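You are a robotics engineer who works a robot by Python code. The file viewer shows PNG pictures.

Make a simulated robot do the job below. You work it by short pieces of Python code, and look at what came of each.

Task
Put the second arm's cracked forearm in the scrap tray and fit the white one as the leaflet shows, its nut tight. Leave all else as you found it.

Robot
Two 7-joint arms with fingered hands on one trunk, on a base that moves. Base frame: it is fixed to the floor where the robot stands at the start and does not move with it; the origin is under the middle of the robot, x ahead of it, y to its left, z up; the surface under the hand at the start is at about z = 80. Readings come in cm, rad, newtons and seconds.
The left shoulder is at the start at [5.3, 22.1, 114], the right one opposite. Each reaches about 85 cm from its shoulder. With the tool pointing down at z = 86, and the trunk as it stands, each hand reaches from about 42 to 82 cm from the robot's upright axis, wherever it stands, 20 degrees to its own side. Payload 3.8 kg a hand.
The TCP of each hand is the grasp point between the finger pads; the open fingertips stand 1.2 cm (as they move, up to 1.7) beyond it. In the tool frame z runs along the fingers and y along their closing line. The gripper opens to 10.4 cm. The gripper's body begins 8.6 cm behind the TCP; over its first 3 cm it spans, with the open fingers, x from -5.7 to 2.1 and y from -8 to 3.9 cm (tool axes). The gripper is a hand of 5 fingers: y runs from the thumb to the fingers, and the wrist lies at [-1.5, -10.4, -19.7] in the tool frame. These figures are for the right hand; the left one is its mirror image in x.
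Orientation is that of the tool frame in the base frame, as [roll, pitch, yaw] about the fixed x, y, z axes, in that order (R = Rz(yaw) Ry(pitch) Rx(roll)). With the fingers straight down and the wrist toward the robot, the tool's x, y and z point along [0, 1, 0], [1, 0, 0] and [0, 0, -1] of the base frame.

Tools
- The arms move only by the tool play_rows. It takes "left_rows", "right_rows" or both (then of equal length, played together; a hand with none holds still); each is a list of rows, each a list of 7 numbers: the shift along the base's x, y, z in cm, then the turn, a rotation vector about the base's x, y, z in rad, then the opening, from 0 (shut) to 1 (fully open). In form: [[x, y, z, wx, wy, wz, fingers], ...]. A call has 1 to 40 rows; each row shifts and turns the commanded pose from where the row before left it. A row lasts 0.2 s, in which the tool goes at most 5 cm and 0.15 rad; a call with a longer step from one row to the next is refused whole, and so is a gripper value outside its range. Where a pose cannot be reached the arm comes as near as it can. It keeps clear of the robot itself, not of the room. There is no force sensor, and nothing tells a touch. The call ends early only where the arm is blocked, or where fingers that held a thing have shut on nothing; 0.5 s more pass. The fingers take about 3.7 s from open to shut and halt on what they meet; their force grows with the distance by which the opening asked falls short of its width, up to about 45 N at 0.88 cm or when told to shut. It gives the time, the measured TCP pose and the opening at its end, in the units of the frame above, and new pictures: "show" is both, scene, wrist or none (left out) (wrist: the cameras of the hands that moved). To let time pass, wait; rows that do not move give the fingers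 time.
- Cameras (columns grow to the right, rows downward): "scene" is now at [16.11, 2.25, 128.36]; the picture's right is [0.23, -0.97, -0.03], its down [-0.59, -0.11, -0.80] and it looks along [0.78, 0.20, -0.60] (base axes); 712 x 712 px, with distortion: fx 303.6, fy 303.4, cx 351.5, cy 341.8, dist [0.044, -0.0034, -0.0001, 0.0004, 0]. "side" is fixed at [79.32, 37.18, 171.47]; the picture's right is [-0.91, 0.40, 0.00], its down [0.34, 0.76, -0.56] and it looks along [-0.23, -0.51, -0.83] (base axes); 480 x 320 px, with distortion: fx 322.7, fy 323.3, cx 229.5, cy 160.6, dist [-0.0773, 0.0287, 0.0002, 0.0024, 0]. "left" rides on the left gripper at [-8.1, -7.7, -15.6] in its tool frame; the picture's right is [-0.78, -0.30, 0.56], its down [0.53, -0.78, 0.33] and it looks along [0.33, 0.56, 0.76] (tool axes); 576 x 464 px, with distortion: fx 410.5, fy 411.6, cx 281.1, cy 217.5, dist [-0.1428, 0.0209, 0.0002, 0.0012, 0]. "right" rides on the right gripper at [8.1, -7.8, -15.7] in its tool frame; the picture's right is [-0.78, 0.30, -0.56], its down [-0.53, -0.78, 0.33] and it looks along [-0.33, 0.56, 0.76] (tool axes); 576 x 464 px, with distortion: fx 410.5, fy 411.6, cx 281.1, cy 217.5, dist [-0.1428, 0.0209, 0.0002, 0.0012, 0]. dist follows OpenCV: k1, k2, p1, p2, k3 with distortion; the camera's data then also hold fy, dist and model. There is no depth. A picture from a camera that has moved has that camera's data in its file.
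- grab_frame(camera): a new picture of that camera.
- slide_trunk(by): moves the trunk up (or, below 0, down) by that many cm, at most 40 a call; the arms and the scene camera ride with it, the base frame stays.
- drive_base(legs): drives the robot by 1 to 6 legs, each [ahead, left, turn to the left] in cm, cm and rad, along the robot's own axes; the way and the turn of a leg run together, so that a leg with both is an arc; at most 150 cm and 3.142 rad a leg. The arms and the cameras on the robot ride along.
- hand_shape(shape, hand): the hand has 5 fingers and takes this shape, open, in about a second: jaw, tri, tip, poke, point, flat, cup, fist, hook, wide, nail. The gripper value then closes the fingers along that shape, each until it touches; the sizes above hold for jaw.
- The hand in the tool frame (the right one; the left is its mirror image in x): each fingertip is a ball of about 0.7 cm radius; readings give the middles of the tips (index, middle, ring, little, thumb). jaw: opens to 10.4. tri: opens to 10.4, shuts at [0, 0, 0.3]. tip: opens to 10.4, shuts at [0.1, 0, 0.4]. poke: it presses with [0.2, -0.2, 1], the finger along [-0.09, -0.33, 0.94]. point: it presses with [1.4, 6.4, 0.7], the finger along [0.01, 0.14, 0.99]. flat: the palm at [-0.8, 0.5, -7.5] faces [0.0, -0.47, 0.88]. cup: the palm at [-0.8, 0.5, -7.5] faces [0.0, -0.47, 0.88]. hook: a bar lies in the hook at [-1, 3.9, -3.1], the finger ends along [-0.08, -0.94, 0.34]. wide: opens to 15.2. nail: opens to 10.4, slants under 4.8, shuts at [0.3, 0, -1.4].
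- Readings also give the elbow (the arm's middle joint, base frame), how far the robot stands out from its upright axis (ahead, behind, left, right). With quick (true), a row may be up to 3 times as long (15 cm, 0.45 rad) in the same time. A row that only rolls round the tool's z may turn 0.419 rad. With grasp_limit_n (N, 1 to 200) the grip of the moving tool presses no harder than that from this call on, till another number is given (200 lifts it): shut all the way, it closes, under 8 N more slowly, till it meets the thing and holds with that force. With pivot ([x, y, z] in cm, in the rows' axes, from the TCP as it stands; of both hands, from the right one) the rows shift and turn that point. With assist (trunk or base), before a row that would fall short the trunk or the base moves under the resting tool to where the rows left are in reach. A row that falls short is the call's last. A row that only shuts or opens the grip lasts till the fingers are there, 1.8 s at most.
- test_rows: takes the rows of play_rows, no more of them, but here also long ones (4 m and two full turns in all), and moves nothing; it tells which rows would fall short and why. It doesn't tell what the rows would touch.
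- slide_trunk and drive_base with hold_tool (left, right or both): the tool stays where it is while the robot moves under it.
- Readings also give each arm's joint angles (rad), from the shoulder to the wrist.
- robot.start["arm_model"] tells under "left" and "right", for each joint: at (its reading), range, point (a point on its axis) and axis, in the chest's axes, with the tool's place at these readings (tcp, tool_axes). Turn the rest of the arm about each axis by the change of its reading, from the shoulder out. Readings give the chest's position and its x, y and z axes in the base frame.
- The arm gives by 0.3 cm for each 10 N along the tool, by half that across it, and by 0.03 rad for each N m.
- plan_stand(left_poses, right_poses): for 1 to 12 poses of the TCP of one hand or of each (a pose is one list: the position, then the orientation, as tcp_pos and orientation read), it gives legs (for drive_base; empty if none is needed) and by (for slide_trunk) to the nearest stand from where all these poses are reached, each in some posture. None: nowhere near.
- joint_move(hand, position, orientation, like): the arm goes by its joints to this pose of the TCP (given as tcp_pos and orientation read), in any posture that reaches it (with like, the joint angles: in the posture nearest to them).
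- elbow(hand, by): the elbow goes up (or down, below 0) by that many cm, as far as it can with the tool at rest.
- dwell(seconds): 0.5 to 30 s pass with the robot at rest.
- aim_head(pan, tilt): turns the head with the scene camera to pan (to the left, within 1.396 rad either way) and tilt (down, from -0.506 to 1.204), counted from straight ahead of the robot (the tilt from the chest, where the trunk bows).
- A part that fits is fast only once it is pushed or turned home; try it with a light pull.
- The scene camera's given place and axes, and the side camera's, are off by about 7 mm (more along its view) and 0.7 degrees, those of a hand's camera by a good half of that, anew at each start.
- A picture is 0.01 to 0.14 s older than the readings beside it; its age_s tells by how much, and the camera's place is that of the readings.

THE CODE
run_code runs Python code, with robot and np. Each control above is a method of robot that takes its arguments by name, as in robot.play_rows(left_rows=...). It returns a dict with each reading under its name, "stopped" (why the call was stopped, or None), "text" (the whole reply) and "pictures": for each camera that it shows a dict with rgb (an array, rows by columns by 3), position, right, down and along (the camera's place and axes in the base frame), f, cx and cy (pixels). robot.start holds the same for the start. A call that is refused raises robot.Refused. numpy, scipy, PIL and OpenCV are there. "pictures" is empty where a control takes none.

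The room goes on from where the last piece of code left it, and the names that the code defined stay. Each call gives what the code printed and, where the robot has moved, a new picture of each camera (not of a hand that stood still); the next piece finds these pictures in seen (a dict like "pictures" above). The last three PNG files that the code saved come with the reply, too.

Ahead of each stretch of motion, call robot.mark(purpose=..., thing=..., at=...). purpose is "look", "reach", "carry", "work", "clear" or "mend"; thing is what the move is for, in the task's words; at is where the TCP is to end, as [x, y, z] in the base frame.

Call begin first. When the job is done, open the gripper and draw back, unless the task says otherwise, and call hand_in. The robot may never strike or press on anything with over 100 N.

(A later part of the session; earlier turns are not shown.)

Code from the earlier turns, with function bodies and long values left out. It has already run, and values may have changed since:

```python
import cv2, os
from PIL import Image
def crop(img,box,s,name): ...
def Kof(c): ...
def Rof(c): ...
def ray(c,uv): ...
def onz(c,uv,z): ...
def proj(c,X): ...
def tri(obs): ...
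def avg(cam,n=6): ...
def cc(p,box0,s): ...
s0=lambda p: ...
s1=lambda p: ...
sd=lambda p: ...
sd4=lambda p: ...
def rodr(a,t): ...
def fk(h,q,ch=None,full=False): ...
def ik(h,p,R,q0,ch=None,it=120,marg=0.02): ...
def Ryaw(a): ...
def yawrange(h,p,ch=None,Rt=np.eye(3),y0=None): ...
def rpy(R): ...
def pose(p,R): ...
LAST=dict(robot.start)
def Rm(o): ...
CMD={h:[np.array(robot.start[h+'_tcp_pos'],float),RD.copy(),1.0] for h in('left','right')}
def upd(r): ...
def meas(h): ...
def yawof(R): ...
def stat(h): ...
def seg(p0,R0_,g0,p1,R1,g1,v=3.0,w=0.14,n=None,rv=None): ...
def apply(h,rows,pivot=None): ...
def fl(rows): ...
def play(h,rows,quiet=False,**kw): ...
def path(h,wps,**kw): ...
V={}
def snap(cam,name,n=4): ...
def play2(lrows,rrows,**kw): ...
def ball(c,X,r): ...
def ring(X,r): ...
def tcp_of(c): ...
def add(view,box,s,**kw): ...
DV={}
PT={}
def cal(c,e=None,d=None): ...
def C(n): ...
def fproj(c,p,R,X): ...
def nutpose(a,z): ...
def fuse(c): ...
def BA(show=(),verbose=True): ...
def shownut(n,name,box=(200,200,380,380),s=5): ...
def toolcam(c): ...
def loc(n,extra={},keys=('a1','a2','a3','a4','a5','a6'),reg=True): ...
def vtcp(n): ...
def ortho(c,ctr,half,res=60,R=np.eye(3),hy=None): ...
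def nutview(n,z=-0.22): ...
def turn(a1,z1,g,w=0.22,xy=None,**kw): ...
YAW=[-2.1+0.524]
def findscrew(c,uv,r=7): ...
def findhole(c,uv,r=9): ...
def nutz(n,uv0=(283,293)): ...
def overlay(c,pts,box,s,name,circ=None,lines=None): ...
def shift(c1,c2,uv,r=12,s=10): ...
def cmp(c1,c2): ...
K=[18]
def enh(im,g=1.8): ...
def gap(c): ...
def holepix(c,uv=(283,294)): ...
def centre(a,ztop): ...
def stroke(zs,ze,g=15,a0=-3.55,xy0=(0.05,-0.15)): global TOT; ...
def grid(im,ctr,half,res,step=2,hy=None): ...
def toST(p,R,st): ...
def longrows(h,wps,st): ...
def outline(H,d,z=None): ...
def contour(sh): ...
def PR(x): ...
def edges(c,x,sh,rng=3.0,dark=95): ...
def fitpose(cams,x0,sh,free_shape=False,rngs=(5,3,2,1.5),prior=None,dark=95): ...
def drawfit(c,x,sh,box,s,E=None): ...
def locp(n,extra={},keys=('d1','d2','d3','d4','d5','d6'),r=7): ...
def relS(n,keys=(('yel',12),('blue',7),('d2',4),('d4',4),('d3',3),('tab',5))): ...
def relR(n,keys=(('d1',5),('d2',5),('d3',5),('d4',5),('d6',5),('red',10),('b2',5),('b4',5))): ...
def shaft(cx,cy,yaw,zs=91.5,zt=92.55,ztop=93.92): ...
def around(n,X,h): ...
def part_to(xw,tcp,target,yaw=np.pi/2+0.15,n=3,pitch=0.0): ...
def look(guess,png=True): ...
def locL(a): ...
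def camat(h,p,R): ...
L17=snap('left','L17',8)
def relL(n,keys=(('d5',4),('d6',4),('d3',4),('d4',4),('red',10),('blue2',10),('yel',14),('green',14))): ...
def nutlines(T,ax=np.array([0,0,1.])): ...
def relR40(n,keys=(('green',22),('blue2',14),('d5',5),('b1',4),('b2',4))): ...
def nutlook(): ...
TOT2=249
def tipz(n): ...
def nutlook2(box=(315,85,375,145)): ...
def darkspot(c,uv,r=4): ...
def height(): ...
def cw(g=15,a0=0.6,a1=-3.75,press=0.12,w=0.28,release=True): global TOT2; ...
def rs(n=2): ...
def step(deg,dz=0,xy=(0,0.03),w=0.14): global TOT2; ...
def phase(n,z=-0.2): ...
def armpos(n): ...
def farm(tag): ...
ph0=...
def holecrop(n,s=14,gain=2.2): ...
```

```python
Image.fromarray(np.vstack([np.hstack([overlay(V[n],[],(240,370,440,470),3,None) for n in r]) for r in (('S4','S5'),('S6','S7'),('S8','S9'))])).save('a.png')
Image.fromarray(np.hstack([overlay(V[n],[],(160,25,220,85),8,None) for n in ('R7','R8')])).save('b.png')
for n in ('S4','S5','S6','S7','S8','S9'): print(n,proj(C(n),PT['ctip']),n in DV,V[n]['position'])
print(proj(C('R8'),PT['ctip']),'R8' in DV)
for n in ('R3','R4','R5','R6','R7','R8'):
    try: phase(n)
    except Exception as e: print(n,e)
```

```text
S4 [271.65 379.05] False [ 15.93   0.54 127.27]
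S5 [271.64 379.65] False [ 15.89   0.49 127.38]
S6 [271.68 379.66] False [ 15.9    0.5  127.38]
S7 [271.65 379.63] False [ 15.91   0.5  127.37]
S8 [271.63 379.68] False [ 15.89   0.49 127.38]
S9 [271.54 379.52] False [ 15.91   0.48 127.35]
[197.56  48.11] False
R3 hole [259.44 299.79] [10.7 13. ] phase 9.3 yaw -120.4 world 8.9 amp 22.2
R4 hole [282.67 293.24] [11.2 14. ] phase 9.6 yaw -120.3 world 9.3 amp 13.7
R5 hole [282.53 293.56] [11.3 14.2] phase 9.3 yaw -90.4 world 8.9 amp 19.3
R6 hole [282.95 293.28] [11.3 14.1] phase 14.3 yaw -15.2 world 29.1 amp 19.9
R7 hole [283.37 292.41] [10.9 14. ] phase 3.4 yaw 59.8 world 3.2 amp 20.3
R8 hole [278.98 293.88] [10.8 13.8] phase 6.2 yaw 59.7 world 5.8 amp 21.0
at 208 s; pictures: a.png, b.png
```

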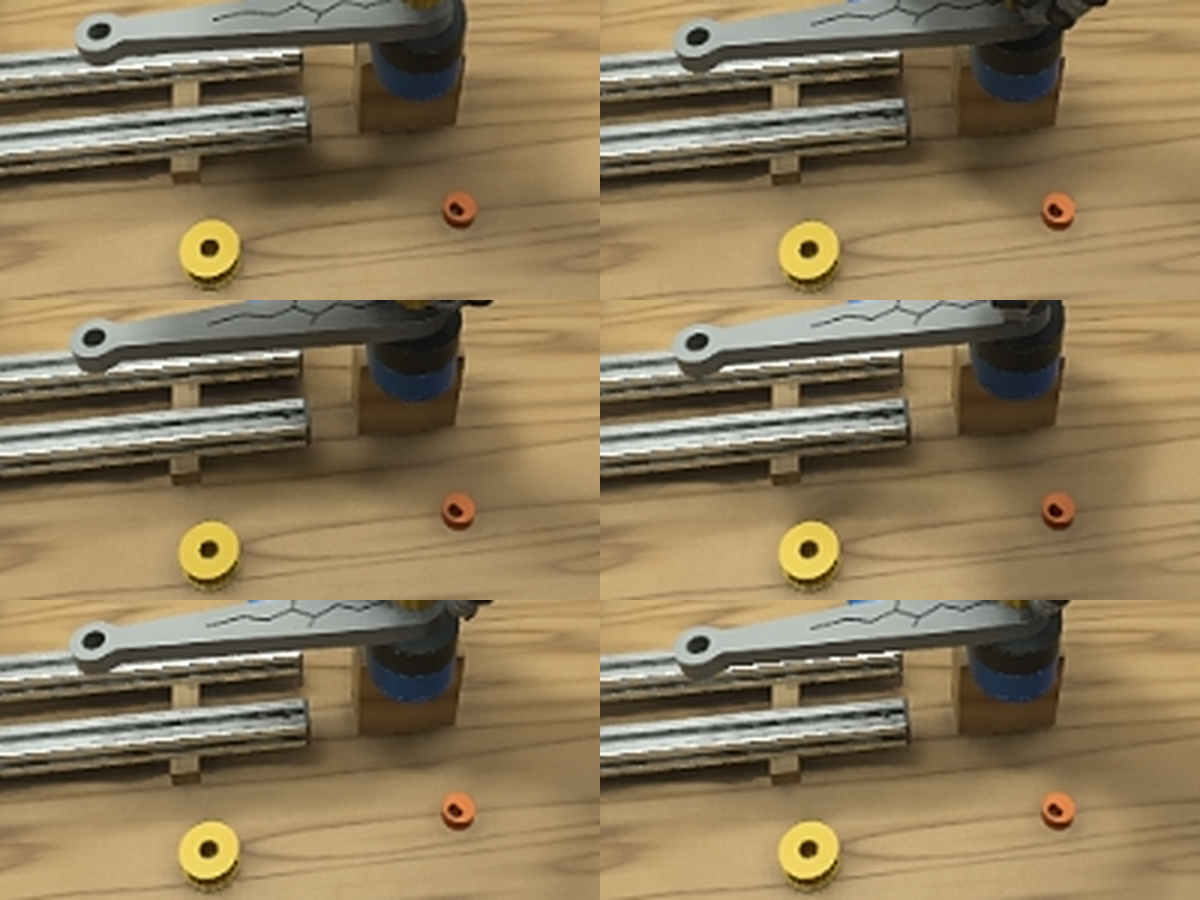

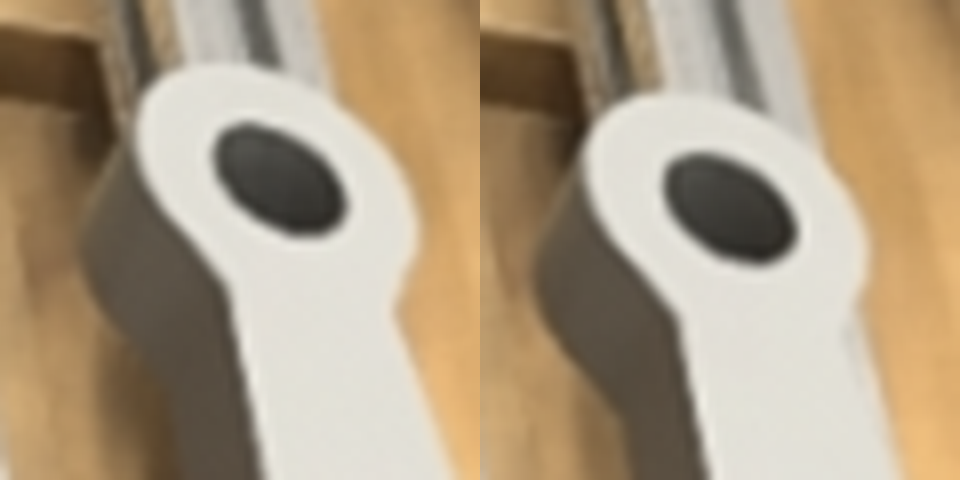

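```python
def blob(c,uv,r):
    im=c['rgb'].astype(float).mean(2); q=np.array(uv,float)
    for _ in range(4):
        u,v=int(round(q[0])),int(round(q[1])); w=im[v-r:v+r+1,u-r:u+r+1]; gy,gx=np.mgrid[-r:r+1,-r:r+1]
        hi=np.percentile(w,75); lo=w[r-1:r+2,r-1:r+2].mean(); d=np.clip((hi-w)/(hi-lo)*1.4-0.25,0,1)*(gx**2+gy**2<=r*r)
        q=np.array([u+(d*gx).sum()/d.sum(),v+(d*gy).sum()/d.sum()])
    return q
def loc_generic(n,keys):
    ob={}
    for k,r in keys:
        uv=proj(C(n),PT[k]); ob[k]=blob(V[n],uv,r); 
    locp(n,ob,keys=())
for sn,rn,g in (('S7','R7',(195,47)),('S8','R8',(191,50.5))):
    fuse(V[rn])
    us=blob(V[sn],(271,382.5),4); ur=blob(V[rn],g,11)
    # anchor the scene camera on the yellow gear
    dy=blob(V[sn],(309,452.5),5)-blob(V['S4'],(309,452),5); u4=blob(V['S4'],(272.5,380),4)
    us2=us-dy-(u4-proj(C('S4'),PT['ctip']))
    dr=blob(V[rn],proj(C(rn),PT['yel']),10)-proj(C(rn),PT['yel'])
    print(sn,us,u4,dy,dr,tri([(C('S4'),us2),(C(rn),ur-dr)]))
# same for the white one, released, at the present nut height
for rn,g in (('Rc55',(98,39)),('Rc56',(101,46.5)),('Rc41',(91,50))):
    ur=blob(V[rn],g,12); print(rn,ur,[onz(C(rn),ur,z) for z in (92.1,92.35,92.65)], onz(C(rn),holepix(V[rn],(281,290))[0],94.35))
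```

```text
S7 [271.92 383.55] [272.41 380.06] [-0.29  0.43] [0.21 2.01] (array([44.51, 13.23, 92.27]), [array([-0.2, -0.7]), array([-1.4,  0.8])])
S8 [270.83 382.93] [272.41 380.06] [-0.33  0.42] [-0.54 -1.08] (array([44.6 , 13.4 , 92.02]), [array([0.2, 0.5]), array([ 1.2, -0.7])])
Rc55 [98.37 38.81] [array([45.49, 13.69, 92.1 ]), array([45.35, 13.49, 92.35]), array([45.19, 13.26, 92.65])] [47.   -2.27 94.35]
Rc56 [99.21 47.03] [array([45.47, 13.68, 92.1 ]), array([45.33, 13.5 , 92.35]), array([45.17, 13.27, 92.65])] [46.95 -2.31 94.35]
Rc41 [91.86 50.95] [array([45.24, 13.06, 92.1 ]), array([45.11, 12.88, 92.35]), array([44.96, 12.66, 92.65])] [47.28 -2.88 94.35]
at 208 s; pictures: none, as the robot has not moved
```

```python
robot.mark(purpose='work',thing='yellow nut',at=[47.15,-2.6,94.2])
turn(YAW[0]-np.radians(13),CMD['right'][0][2]-0.04,0,w=0.08,xy=(-0.08,0.2),quiet=True,grasp_limit_n=14); TOT2+=13
a,ph=rs(); print(np.array(LAST['right_fingertips'])[[0,1,4]].tolist(),tcp_of(V[a])[0],LAST['right_opening'])
farm('i')
Image.fromarray(np.hstack([overlay(V[n],[],(210,220,350,360),4,None) for n in('Rc58',a)])).save('a.png')
```

```text
Rc59 hole [285.03 293.05] [11.1 13.8] phase 27.8 yaw -0.4 world 27.4 amp 19.6
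[[0.9, 1.51, 0.46], [-0.89, 1.61, 0.38], [-0.17, -1.7, 0.34]] [47.12 -2.47 94.17] 1.61
L_i ['red', 'blue2', 'yel', 'green', 'tab2', 'tab3'] d [ 0.06 -0.04  0.01] [-0.89 -0.41  1.47] res 0.21
[('d3', array([-1.4, -0.4]), 0.96), ('d4', array([-0.6, -0.4]), 0.95), ('d5', array([-1. , -0.1]), 0.97), ('d6', array([-0.5, -0.3]), 0.95)]
S_i ['yel', 'lf3'] d [-0. -0. -0.] [-0.14  0.21  0.06] res 0.03
n [113, 46] med 0.29273140395417135 bloom [0.07 0.12] pos [47.25 -2.68 92.83] rpy deg [ 0.53  4.42 96.45]
n [164, 103] med 0.22255559208831718 bloom [0.18 0.02] pos [47.21 -2.61 92.85] rpy deg [ 1.33 -0.27 93.99]
n [164, 103] med 0.22261319520625586 bloom [0.18 0.02] pos [47.21 -2.61 92.85] rpy deg [ 1.33 -0.27 93.99]
n [46, 8] med 0.4814557457959874 bloom [ 0.   -0.02] pos [47.88 -2.13 93.14] rpy deg [-14.16   4.45 102.89]
best [47.21 -2.61 92.85] [ 1.33 -0.27 93.99]
at 209 s; pictures: scene, right, side, a.png
```

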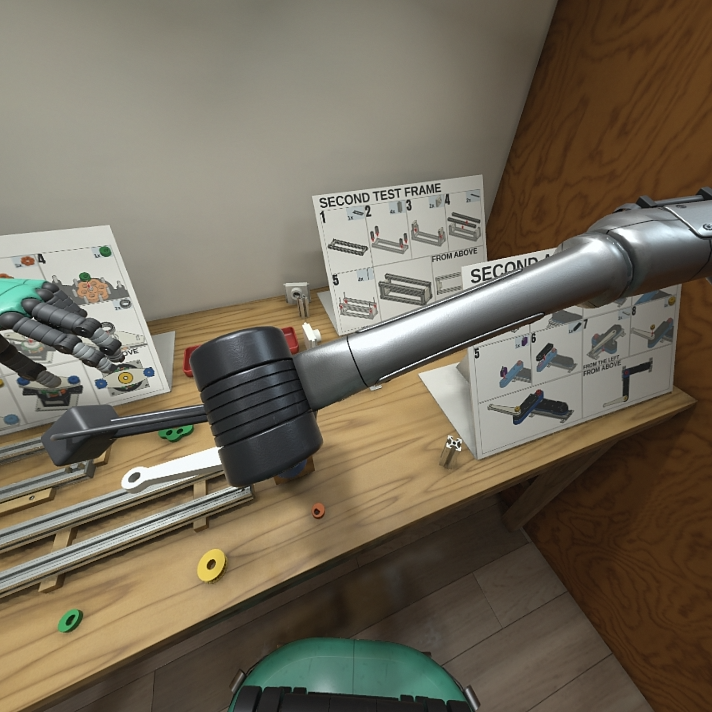

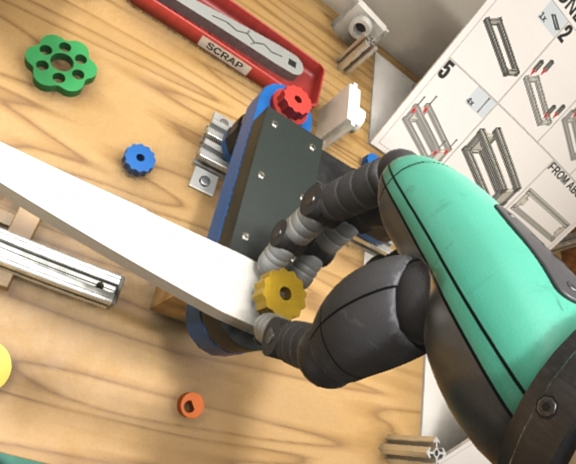

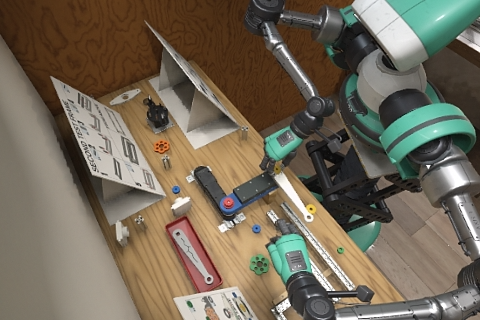

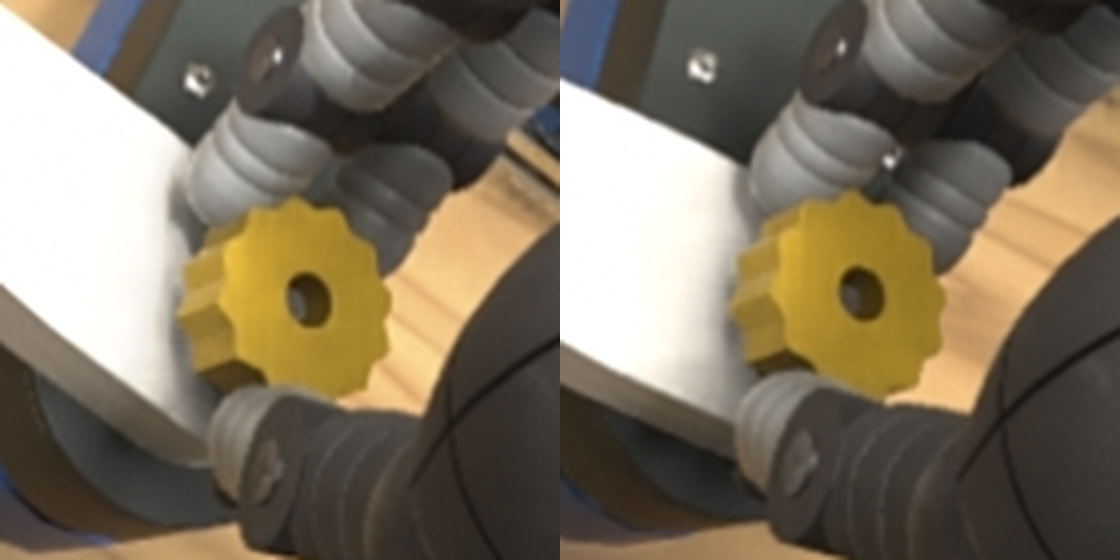

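```python
ph0=ph; lags=[]
for i in range(6):
    ph=step(20,0,xy=(-0.04,0.12) if i==0 else (0,0.08),w=0.18)
    lag=(ph-ph0+5)%30-5; ph0=ph; lags.append(lag); t=np.array(LAST['right_fingertips']); print('   lag',lag,t[[0,1,4]].tolist())
    if (len(lags)>1 and min(lags[-2:])>14) or abs(t[4,0])>0.55: break
farm('j')
overlay(V['Rc%d'%K[0]],[],(210,220,350,360),5,'a.png');
```

```text
Rc60 hole [292.07 277.78] [13.2 16.7] phase 8.7 yaw -21.1 world 17.6 amp 10.9
   turns 4.31 tips x [ 0.8  -0.98  0.93] open 1.44 tcp [47.54 -2.77 94.19] yaw err -0.008
   lag 10.812489896884827 [[0.8, 0.77, 0.26], [-0.98, 1.46, 0.28], [0.93, -0.33, -0.11]]
L_j ['red', 'blue2', 'yel', 'green', 'tab2', 'tab3'] d [ 0.03  0.   -0.05] [ 0.62 -0.4   1.26] res 0.22
[('d3', array([-3.6, -5.6]), 0.94), ('d4', array([-3.4, -4.1]), 0.94), ('d5', array([-3.6, -4.6]), 0.96), ('d6', array([-3.3, -2.6]), 0.92)]
S_j ['yel', 'tab'] d [-0.   -0.01 -0.  ] [-0.42  0.01  0.28] res 0.09
n [44, 64] med 0.21640158393927325 bloom [0.   0.12] pos [46.82 -3.19 93.01] rpy deg [-3.09  1.3  96.96]
n [73, 63] med 0.32528250002407555 bloom [0.09 0.11] pos [46.78 -3.08 93.07] rpy deg [-4.1   2.19 96.41]
n [36, 48] med 0.34851616978908007 bloom [ 0.24 -0.02] pos [46.66 -3.07 92.33] rpy deg [17.99 -0.18 95.3 ]
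n [19, 54] med 0.38088080491848875 bloom [ 1.33 -0.  ] pos [46.78 -2.97 92.16] rpy deg [18.12 -2.36 97.41]
best [46.78 -3.08 93.07] [-4.1   2.19 96.41]
at 210 s; pictures: scene, right, side, a.png
```

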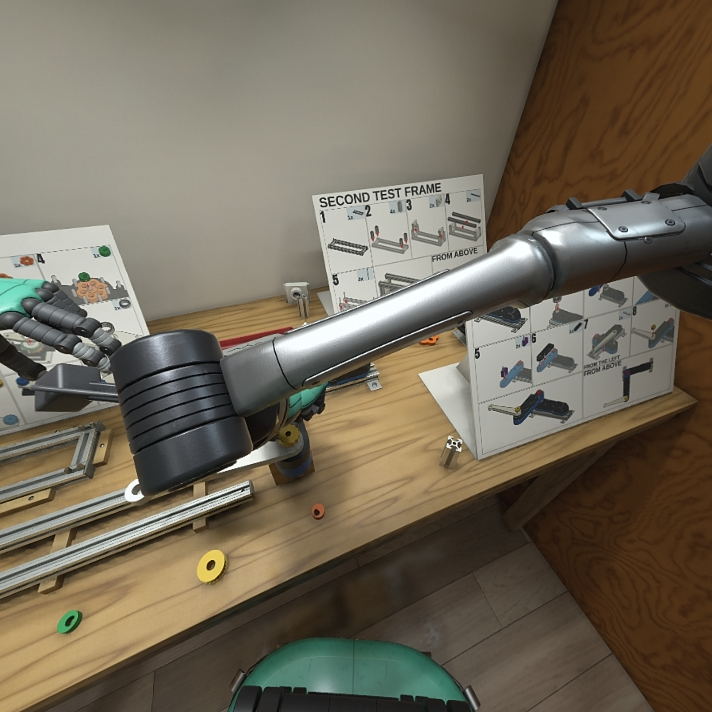

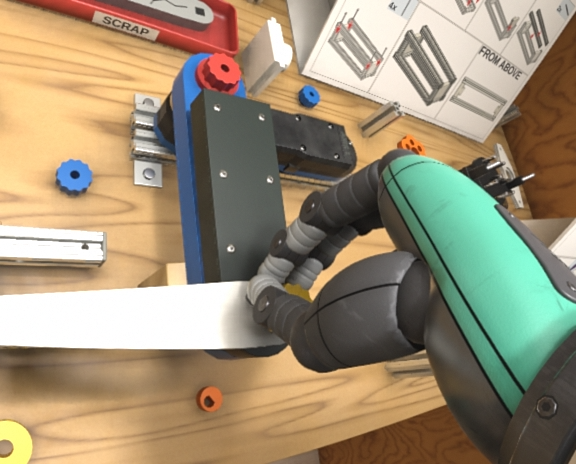

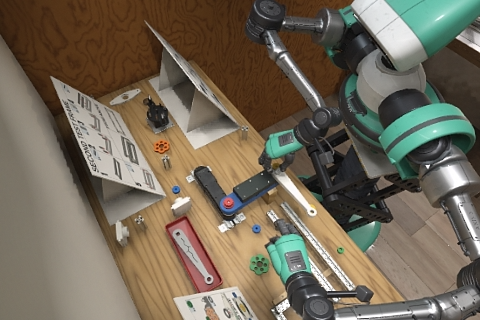

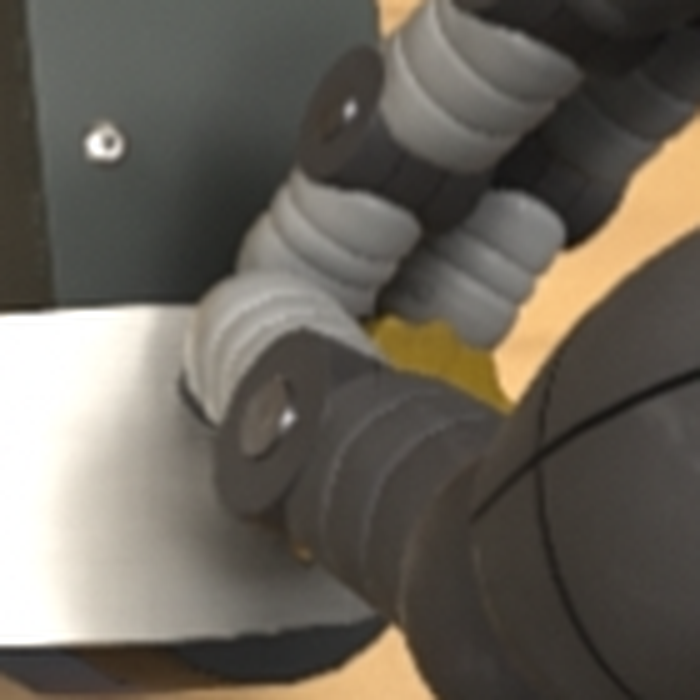

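```python
Image.fromarray(np.vstack([overlay(V['L_i'],[],(230,70,500,260),4,None),overlay(V['L_j'],[],(230,70,500,260),4,None)])).save('a.png')
overlay(V['Rc60'],[],(120,30,400,400),3.5,'b.png');
overlay(V['S_j'],[],(240,390,350,500),8,'c.png');
print(LAST['text'])
```

```text
time: 210.2
left_tcp_pos: [57.87, 19.8, 99.32]
left_orientation: [2.742, 0.004, -0.232]
left_opening: 8.45
left_shape: tri
left_fingertips: [[-0.83, 4.86, 0.51], [0.79, 4.91, 0.35], [2.5, -0.65, -5.48], [3.55, -0.82, -6.27], [0.04, -4.83, 0.34]]
left_joint angles: [1.054, 1.588, -0.927, 1.677, 2.623, -1.459, -1.532]
left_elbow: [31.26, 44.61, 114.24]
right_tcp_pos: [47.46, -2.72, 94.08]
right_orientation: [-3.141, -0.002, 1.204]
right_opening: 1.44
right_shape: tri
right_fingertips: [[0.8, 0.77, 0.26], [-0.98, 1.46, 0.28], [-2.5, -0.49, -6.52], [-3.76, -0.53, -7.11], [0.93, -0.33, -0.11]]
right_joint angles: [1.965, 0.093, -1.716, 2.075, -1.977, 1.67, -1.045]
right_elbow: [38.32, -32.74, 120.48]
right joints allow a turn about the tool's z of: [5.236, -1.396]
trunk travel left (down, up): [-21.9, 23.8]
robot x, y, heading: [10.85, -3.08, -0.256]
stands out: [46.0, 38.3, 56.6, 33.5]
chest position: [12.05, -3.32, 114.62]
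chest axes: [[0.9568, -0.2491, -0.1499], [0.2519, 0.9678, -0.0003], [0.1451, -0.0375, 0.9887]]
head pan, tilt: [0.051, 0.6]
at 210 s; pictures: a.png, b.png, c.png
```

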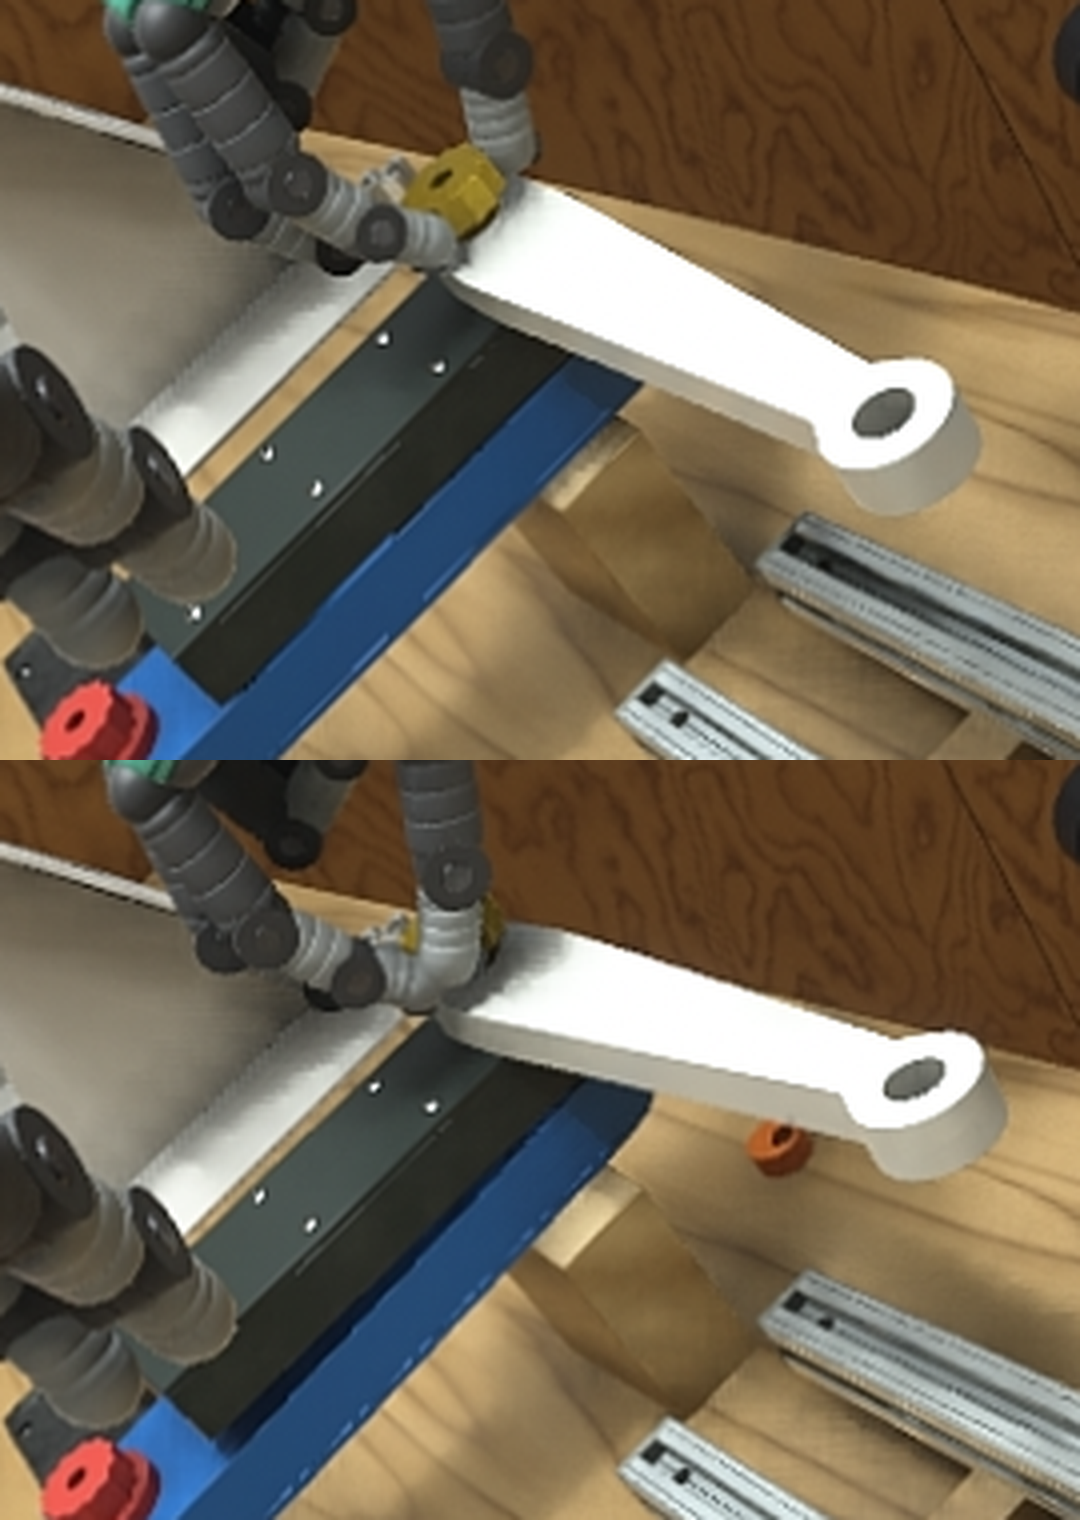

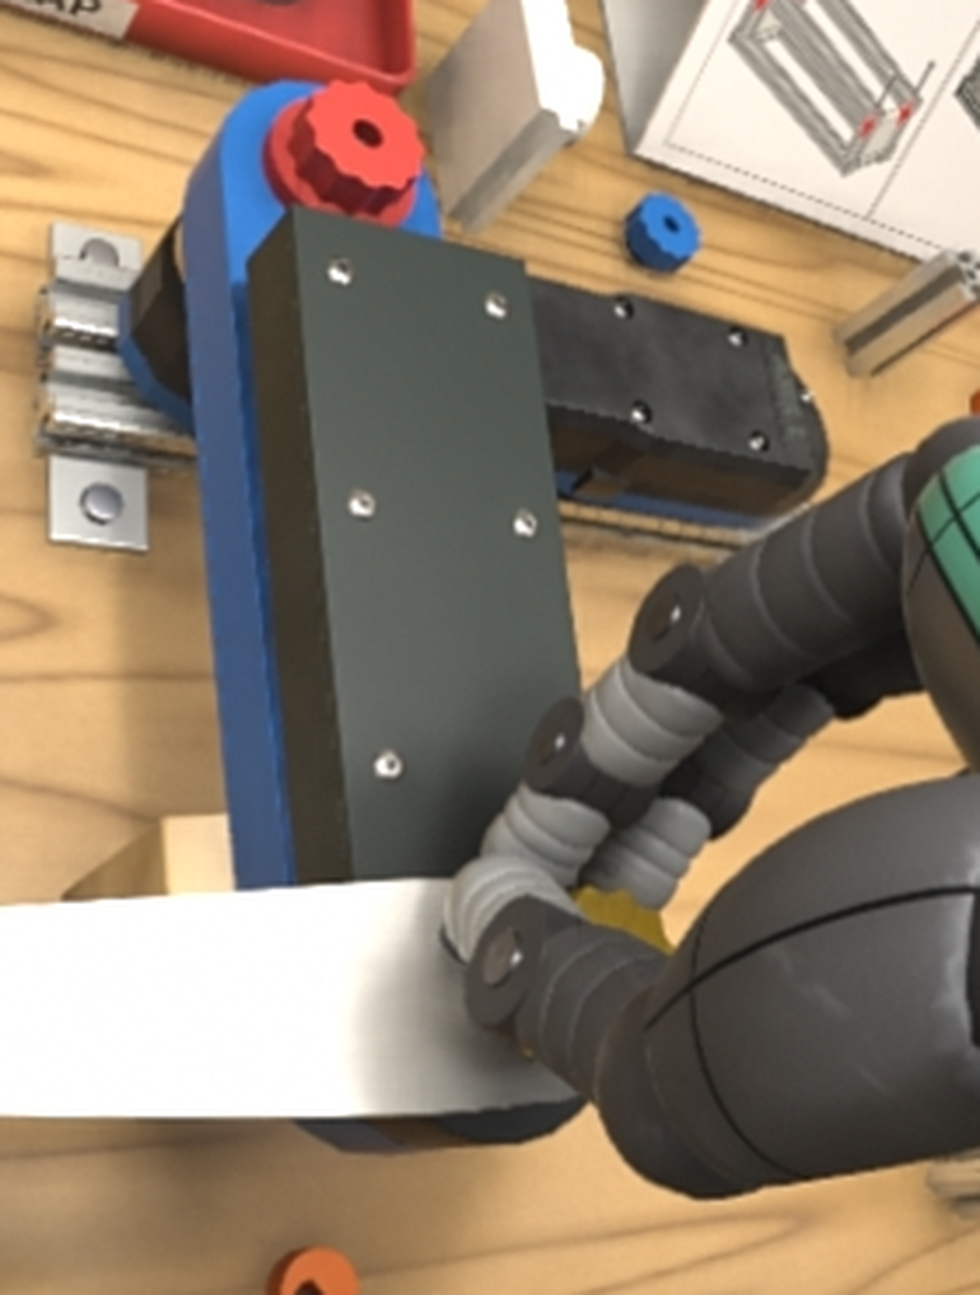

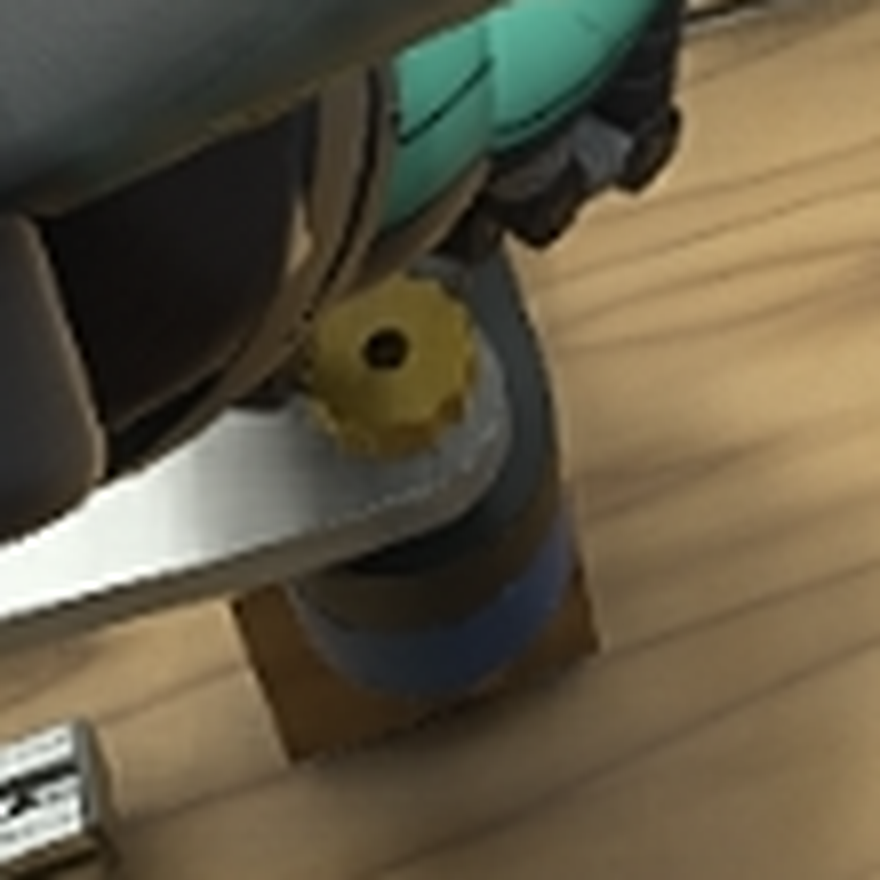

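```python
robot.mark(purpose='mend',thing='yellow nut',at=[47.4,-2.1,94.25])
play('right',[[0.08,0.17,0.03,0,0,0,0.18],[0.08,0.17,0.03,0,0,0,0.28],[0.04,0.1,0.03,0,0,0,0.38],[0]*6+[0.38]])
a,ph=rs(4)
farm('k')
Image.fromarray(np.vstack([overlay(V['L_n12'],[],(230,70,500,260),4,None),overlay(V['L_k'],[],(230,70,500,260),4,None)])).save('a.png')
overlay(V[a],[],(120,30,400,400),3.5,'b.png');
```

```text
right t 211.6 stop None pos [47.42 -2.33 94.16] err [ 0.12 -0.22 -0.15] rerr(mrad) [3. 0. 1.] yaw -0.359 open 3.94
   q [1.965, 0.079, -1.712, 2.063, -1.976, 1.669, -1.049] elbow [38.17, -32.26, 121.08] chest [12.16, -3.29, 114.47] 
   tips [[0.92, 2.73, 0.37], [-0.96, 2.83, 0.39], [-2.43, -0.65, -5.49], [-3.56, -0.77, -6.21], [-0.02, -2.83, 0.27]]
Rc61 hole [299.58 302.9 ] [10.9 13.8] phase 13.6 yaw -20.5 world 23.1 amp 13.0
L_k ['red', 'blue2', 'yel', 'green', 'tab2', 'tab3'] d [ 0.03  0.04 -0.06] [ 1.71 -0.12  1.5 ] res 0.13
[('d3', array([-1.8, -2.8]), 0.95), ('d4', array([-2.2, -1.4]), 0.98), ('d5', array([-2.7, -2.1]), 0.95), ('d6', array([-3.5, -0.9]), 0.91)]
S_k ['yel', 'tab'] d [ 0. -0. -0.] [-0.17 -0.05  0.02] res 0.03
n [174, 39] med 0.1676589324756896 bloom [ 0.17 -0.16] pos [47.09 -3.4  92.78] rpy deg [-0.96  1.24 98.8 ]
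n [174, 40] med 0.1683424769075746 bloom [ 0.17 -0.19] pos [47.09 -3.41 92.78] rpy deg [-0.96  1.26 98.81]
n [74, 30] med 0.40235157321028997 bloom [ 0.75 -0.06] pos [46.95 -2.74 92.96] rpy deg [-1.92  3.57 97.49]
n [174, 39] med 0.16855570576614662 bloom [ 0.17 -0.17] pos [47.09 -3.4  92.78] rpy deg [-0.96  1.24 98.8 ]
best [47.09 -3.41 92.78] [-0.96  1.26 98.81]
at 212 s; pictures: scene, right, side, a.png, b.png
```

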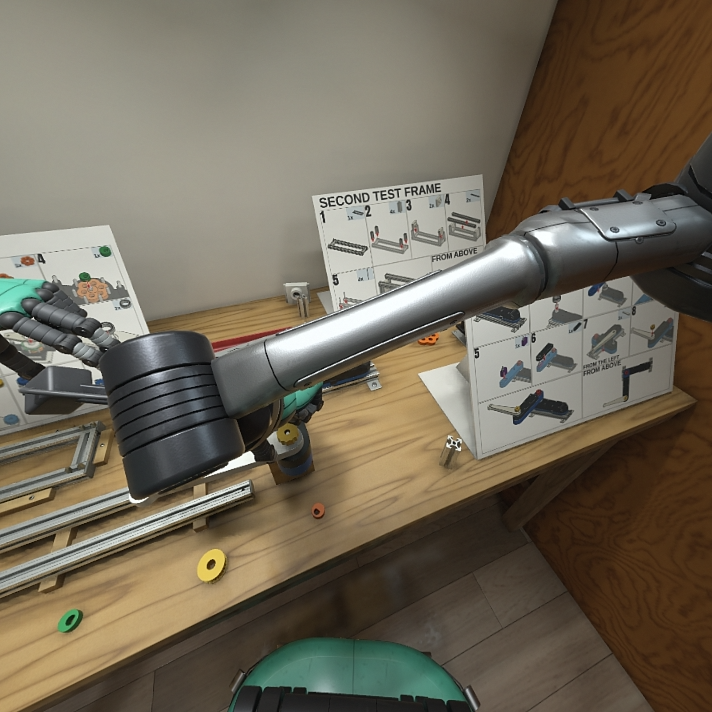

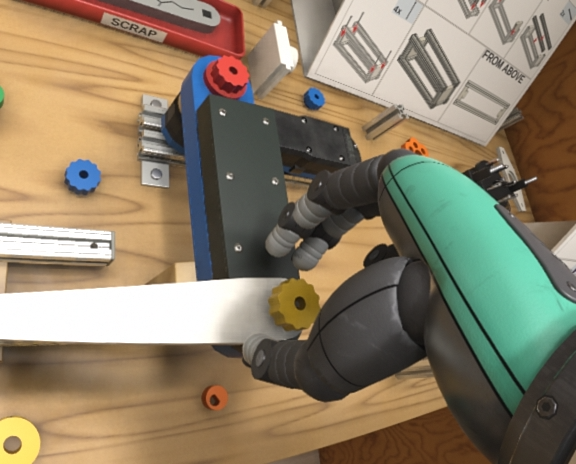

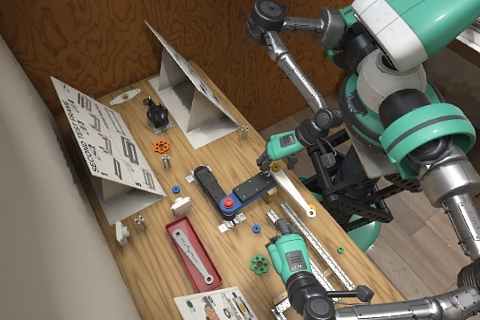

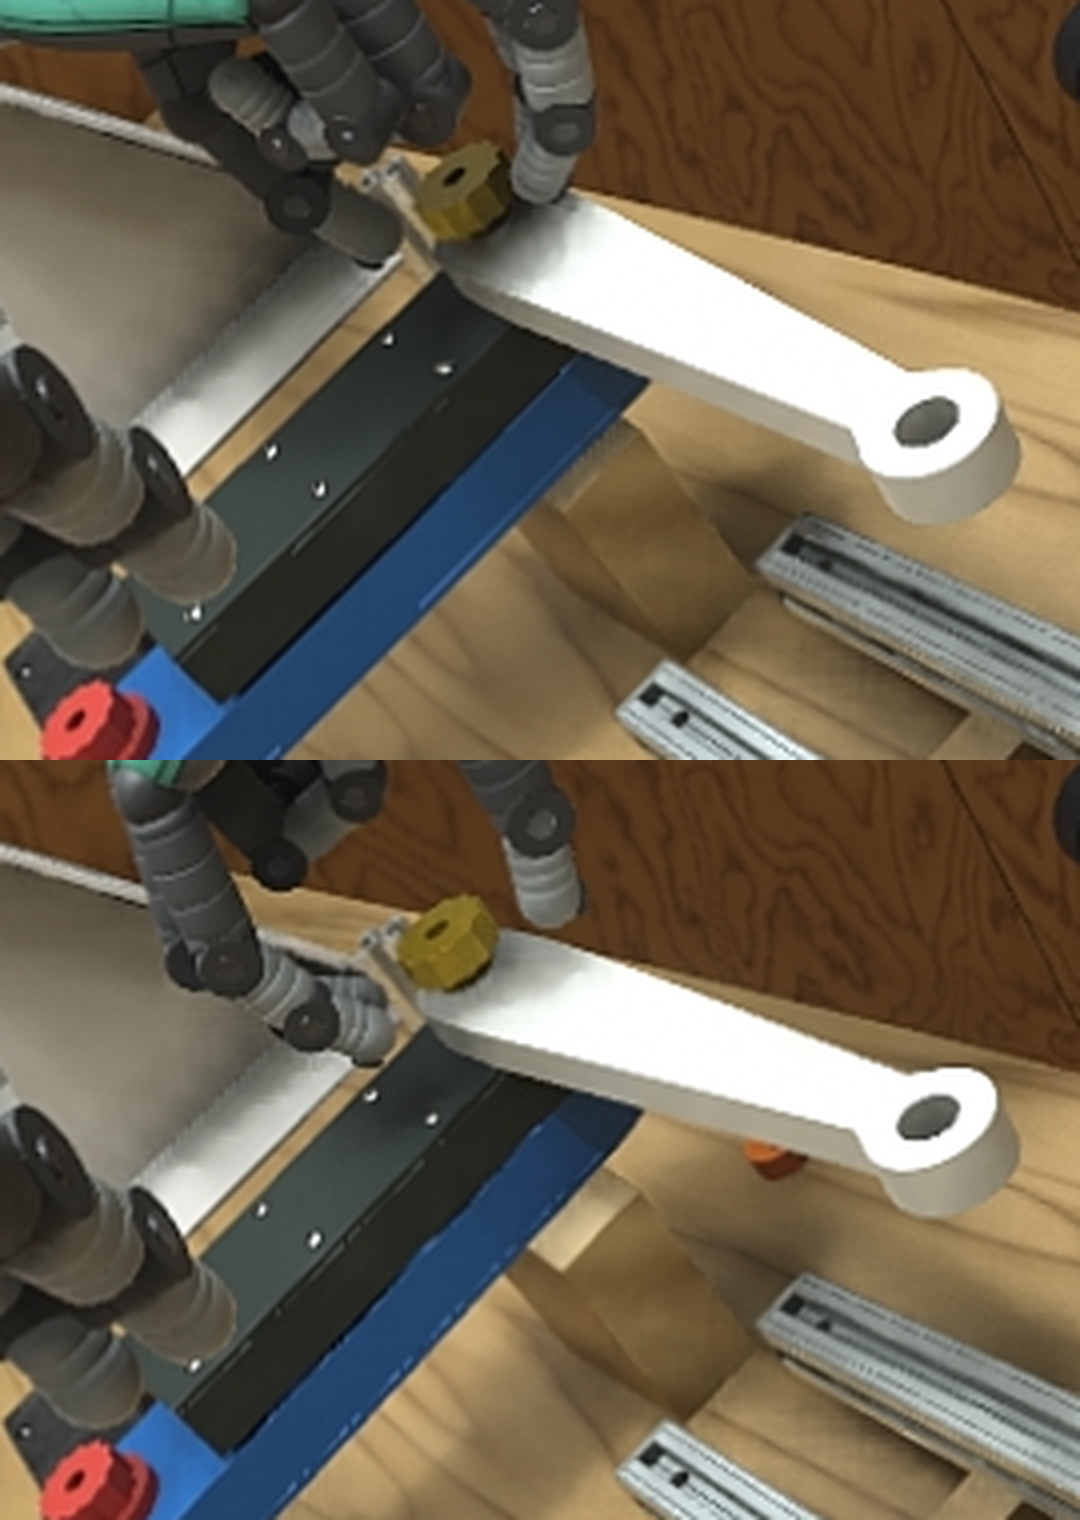

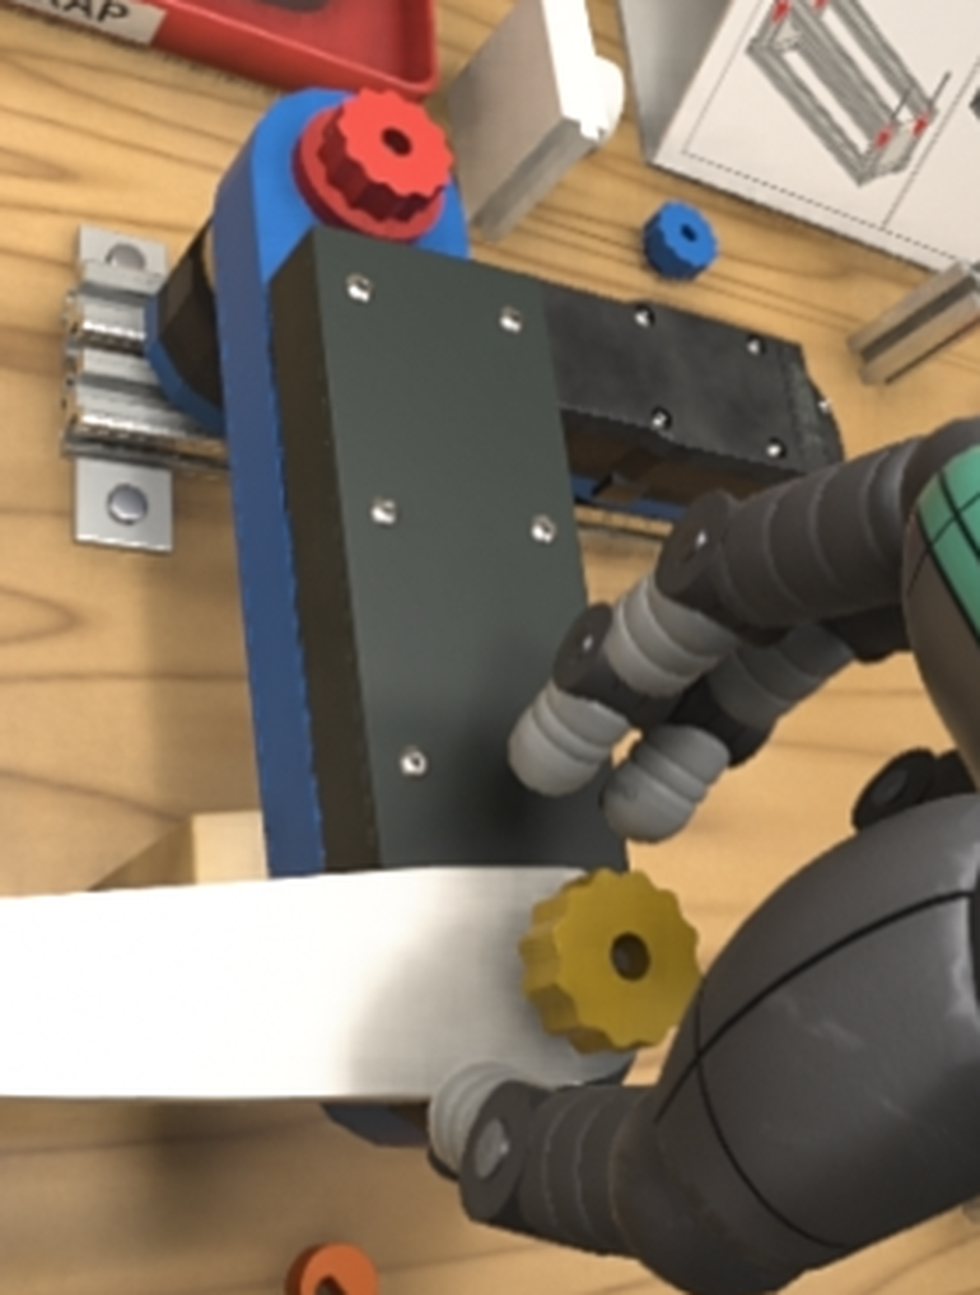

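```python
a='Rc61'
ob={}
for k,r in (('blue2',6),('red',5),('yel',9),('blue',4)):
    ob[k]=blob(V[a],proj(cal(V[a]),PT[k]),r); print(k,ob[k],proj(cal(V[a]),PT[k]))
locp(a,ob,keys=('b3','b4','b5','b6'))
c=C(a)
G0={'d1':(222,112),'d2':(266,121),'d3':(229.5,176),'d4':(275,181),'d5':(238,247.5)}
for k in ('d1','d3','d4','d5'):
    q=findscrew(c,np.array(G0[k]),7)
    s,m=shift(L17,V['L_k'],proj(C('L17'),PT[k]),4,8); ul=s+proj(C('L17'),PT[k])
    X,e=tri([(c,q),(C('L_k'),ul)]); print(k,X,X-PT[k],e)
h=holepix(V[a],(299,303))[0]; g=onz(c,h,94.33)
ua=darkspot(V['L_k'],proj(C('L_k'),g),3); ub=darkspot(V['S_k'],proj(C('S_k'),g),4)
print(tri([(C('L_k'),ua),(C('S_k'),ub)])); XN,e=tri([(C('L_k'),ua),(C('S_k'),ub),(c,h)]); print(XN,e)
overlay(V['S_k'],[],(455,215,700,465),5,'a.png');
```

```text
blue2 [ 83.24 173.96] [ 82.75 172.83]
red [232.94  69.99] [232.88  69.27]
yel [ 11.44 444.35] [ 11.2  443.23]
blue [316.23  96.15] [316.54  95.87]
Rc61 ['blue2', 'red', 'yel', 'blue', 'b4', 'b6'] d [0.03 0.04 0.03] [-0.63 -1.02 -0.48] res 0.59
d1 [58.84  0.37 91.69] [-0.04 -0.21  0.2 ] [array([-0.1,  0.2]), array([-0.1, -0. ])]
d3 [54.6  -0.45 91.65] [-0.04 -0.38  0.16] [array([-0.,  0.]), array([-0., -0.])]
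d4 [55.23 -3.58 91.62] [ 0.11 -0.37  0.14] [array([-0.3,  0.4]), array([-0.3, -0. ])]
d5 [50.42 -1.29 91.54] [ 0.03 -0.61  0.06] [array([-0. ,  0.1]), array([-0.,  0.])]
(array([47.17, -3.37, 94.37]), [array([-0.3,  0. ]), array([-0.1,  0.3])])
[47.15 -3.38 94.37] [array([-0.3, -0.1]), array([0. , 0.4]), array([-0.2, -0.5])]
at 212 s; pictures: a.png
```

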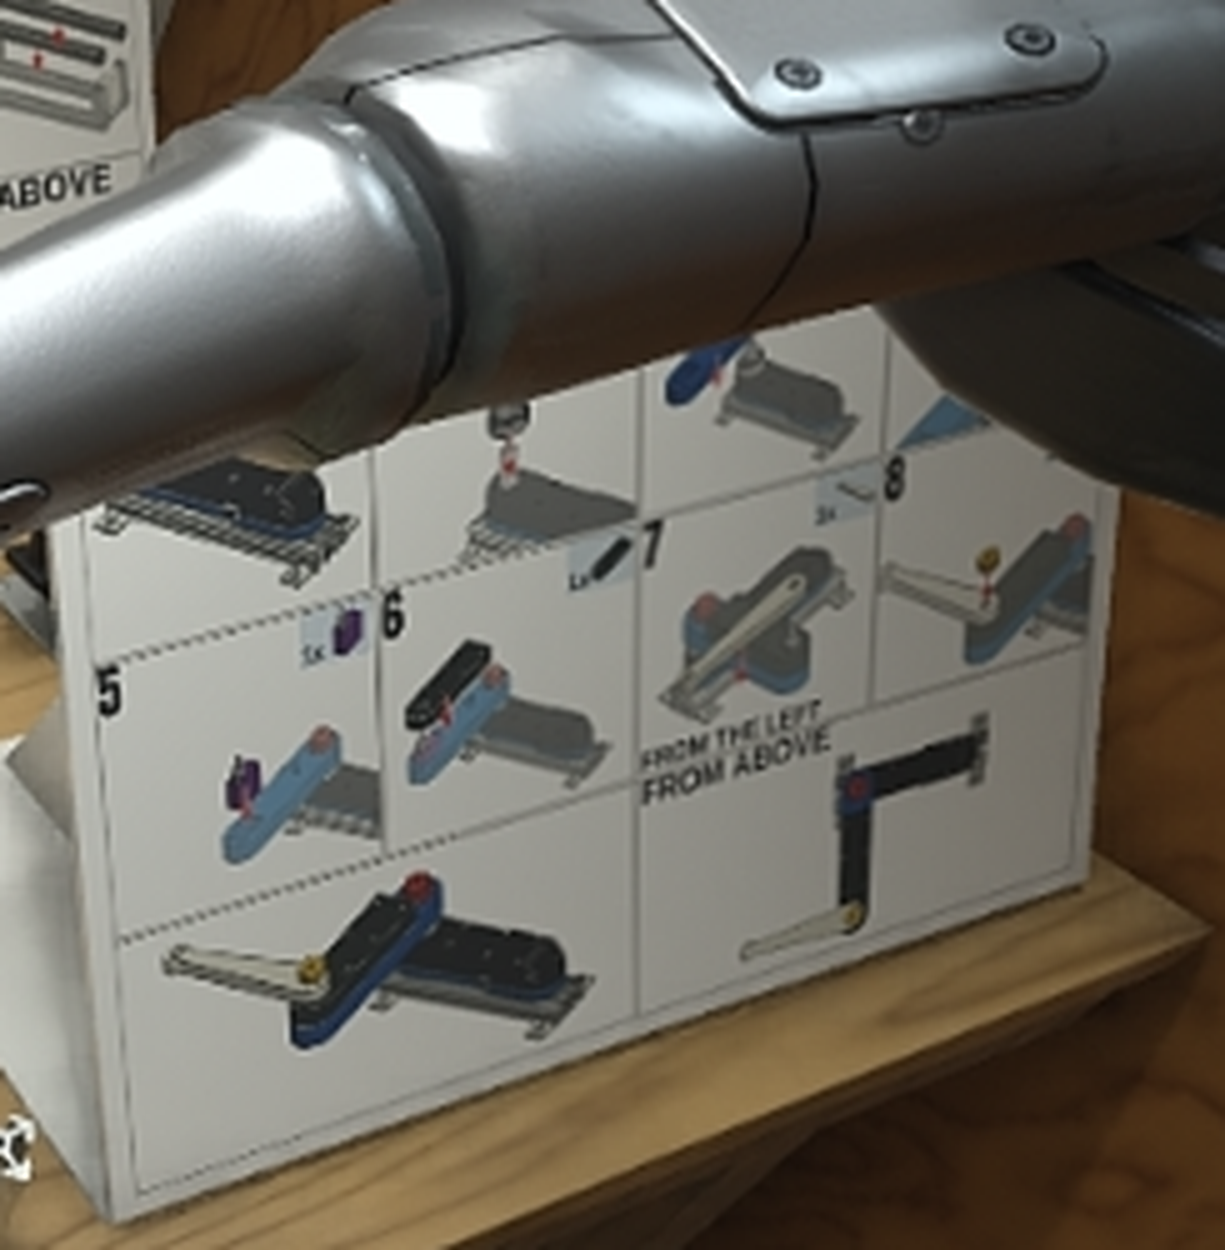

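```python
best=[]
Pl=np.array([54,-33,92.])
for n,c in V.items():
    d=Pl-c['position']; z=d@c['along']
    if z>5:
        try: uv=proj(cal(c),Pl)
        except Exception: continue
        H,W=c['rgb'].shape[:2]
        if 30<uv[0]<W-30 and 30<uv[1]<H-30 and z>0.6*np.linalg.norm(d): best.append((c['f']/z*abs(d[0])/np.linalg.norm(d),n,uv))
best.sort(key=lambda x:-x[0]); print(best[:10])
for i,f in enumerate('ab'):
    _,n,uv=best[i*2]; overlay(V[n],[],(int(uv[0])-100,int(uv[1])-110,int(uv[0])+140,int(uv[1])+90),5,f+'.png')
```

```text
[(np.float64(4.130918491805265), 'S0', array([660.97, 418.73])), (np.float64(3.848384351520749), 'Rc59', array([542.56, 379.34])), (np.float64(3.7067434089270765), 'S4', array([564.04, 347.78])), (np.float64(3.7036410366500956), 'S3', array([564.  , 347.96])), (np.float64(3.7034865155624175), 'S11', array([563.75, 348.16])), (np.float64(3.703402776808334), 'S12', array([563.62, 348.13])), (np.float64(3.7033695968199347), 'S18', array([563.44, 348.33])), (np.float64(3.7030331430183474), 'S9', array([563.59, 348.2 ])), (np.float64(3.701320601058062), 'S10', array([563.41, 348.36])), (np.float64(3.7011992814923986), 'S2', array([563.4, 348.3]))]
at 212 s; pictures: a.png, b.png
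```

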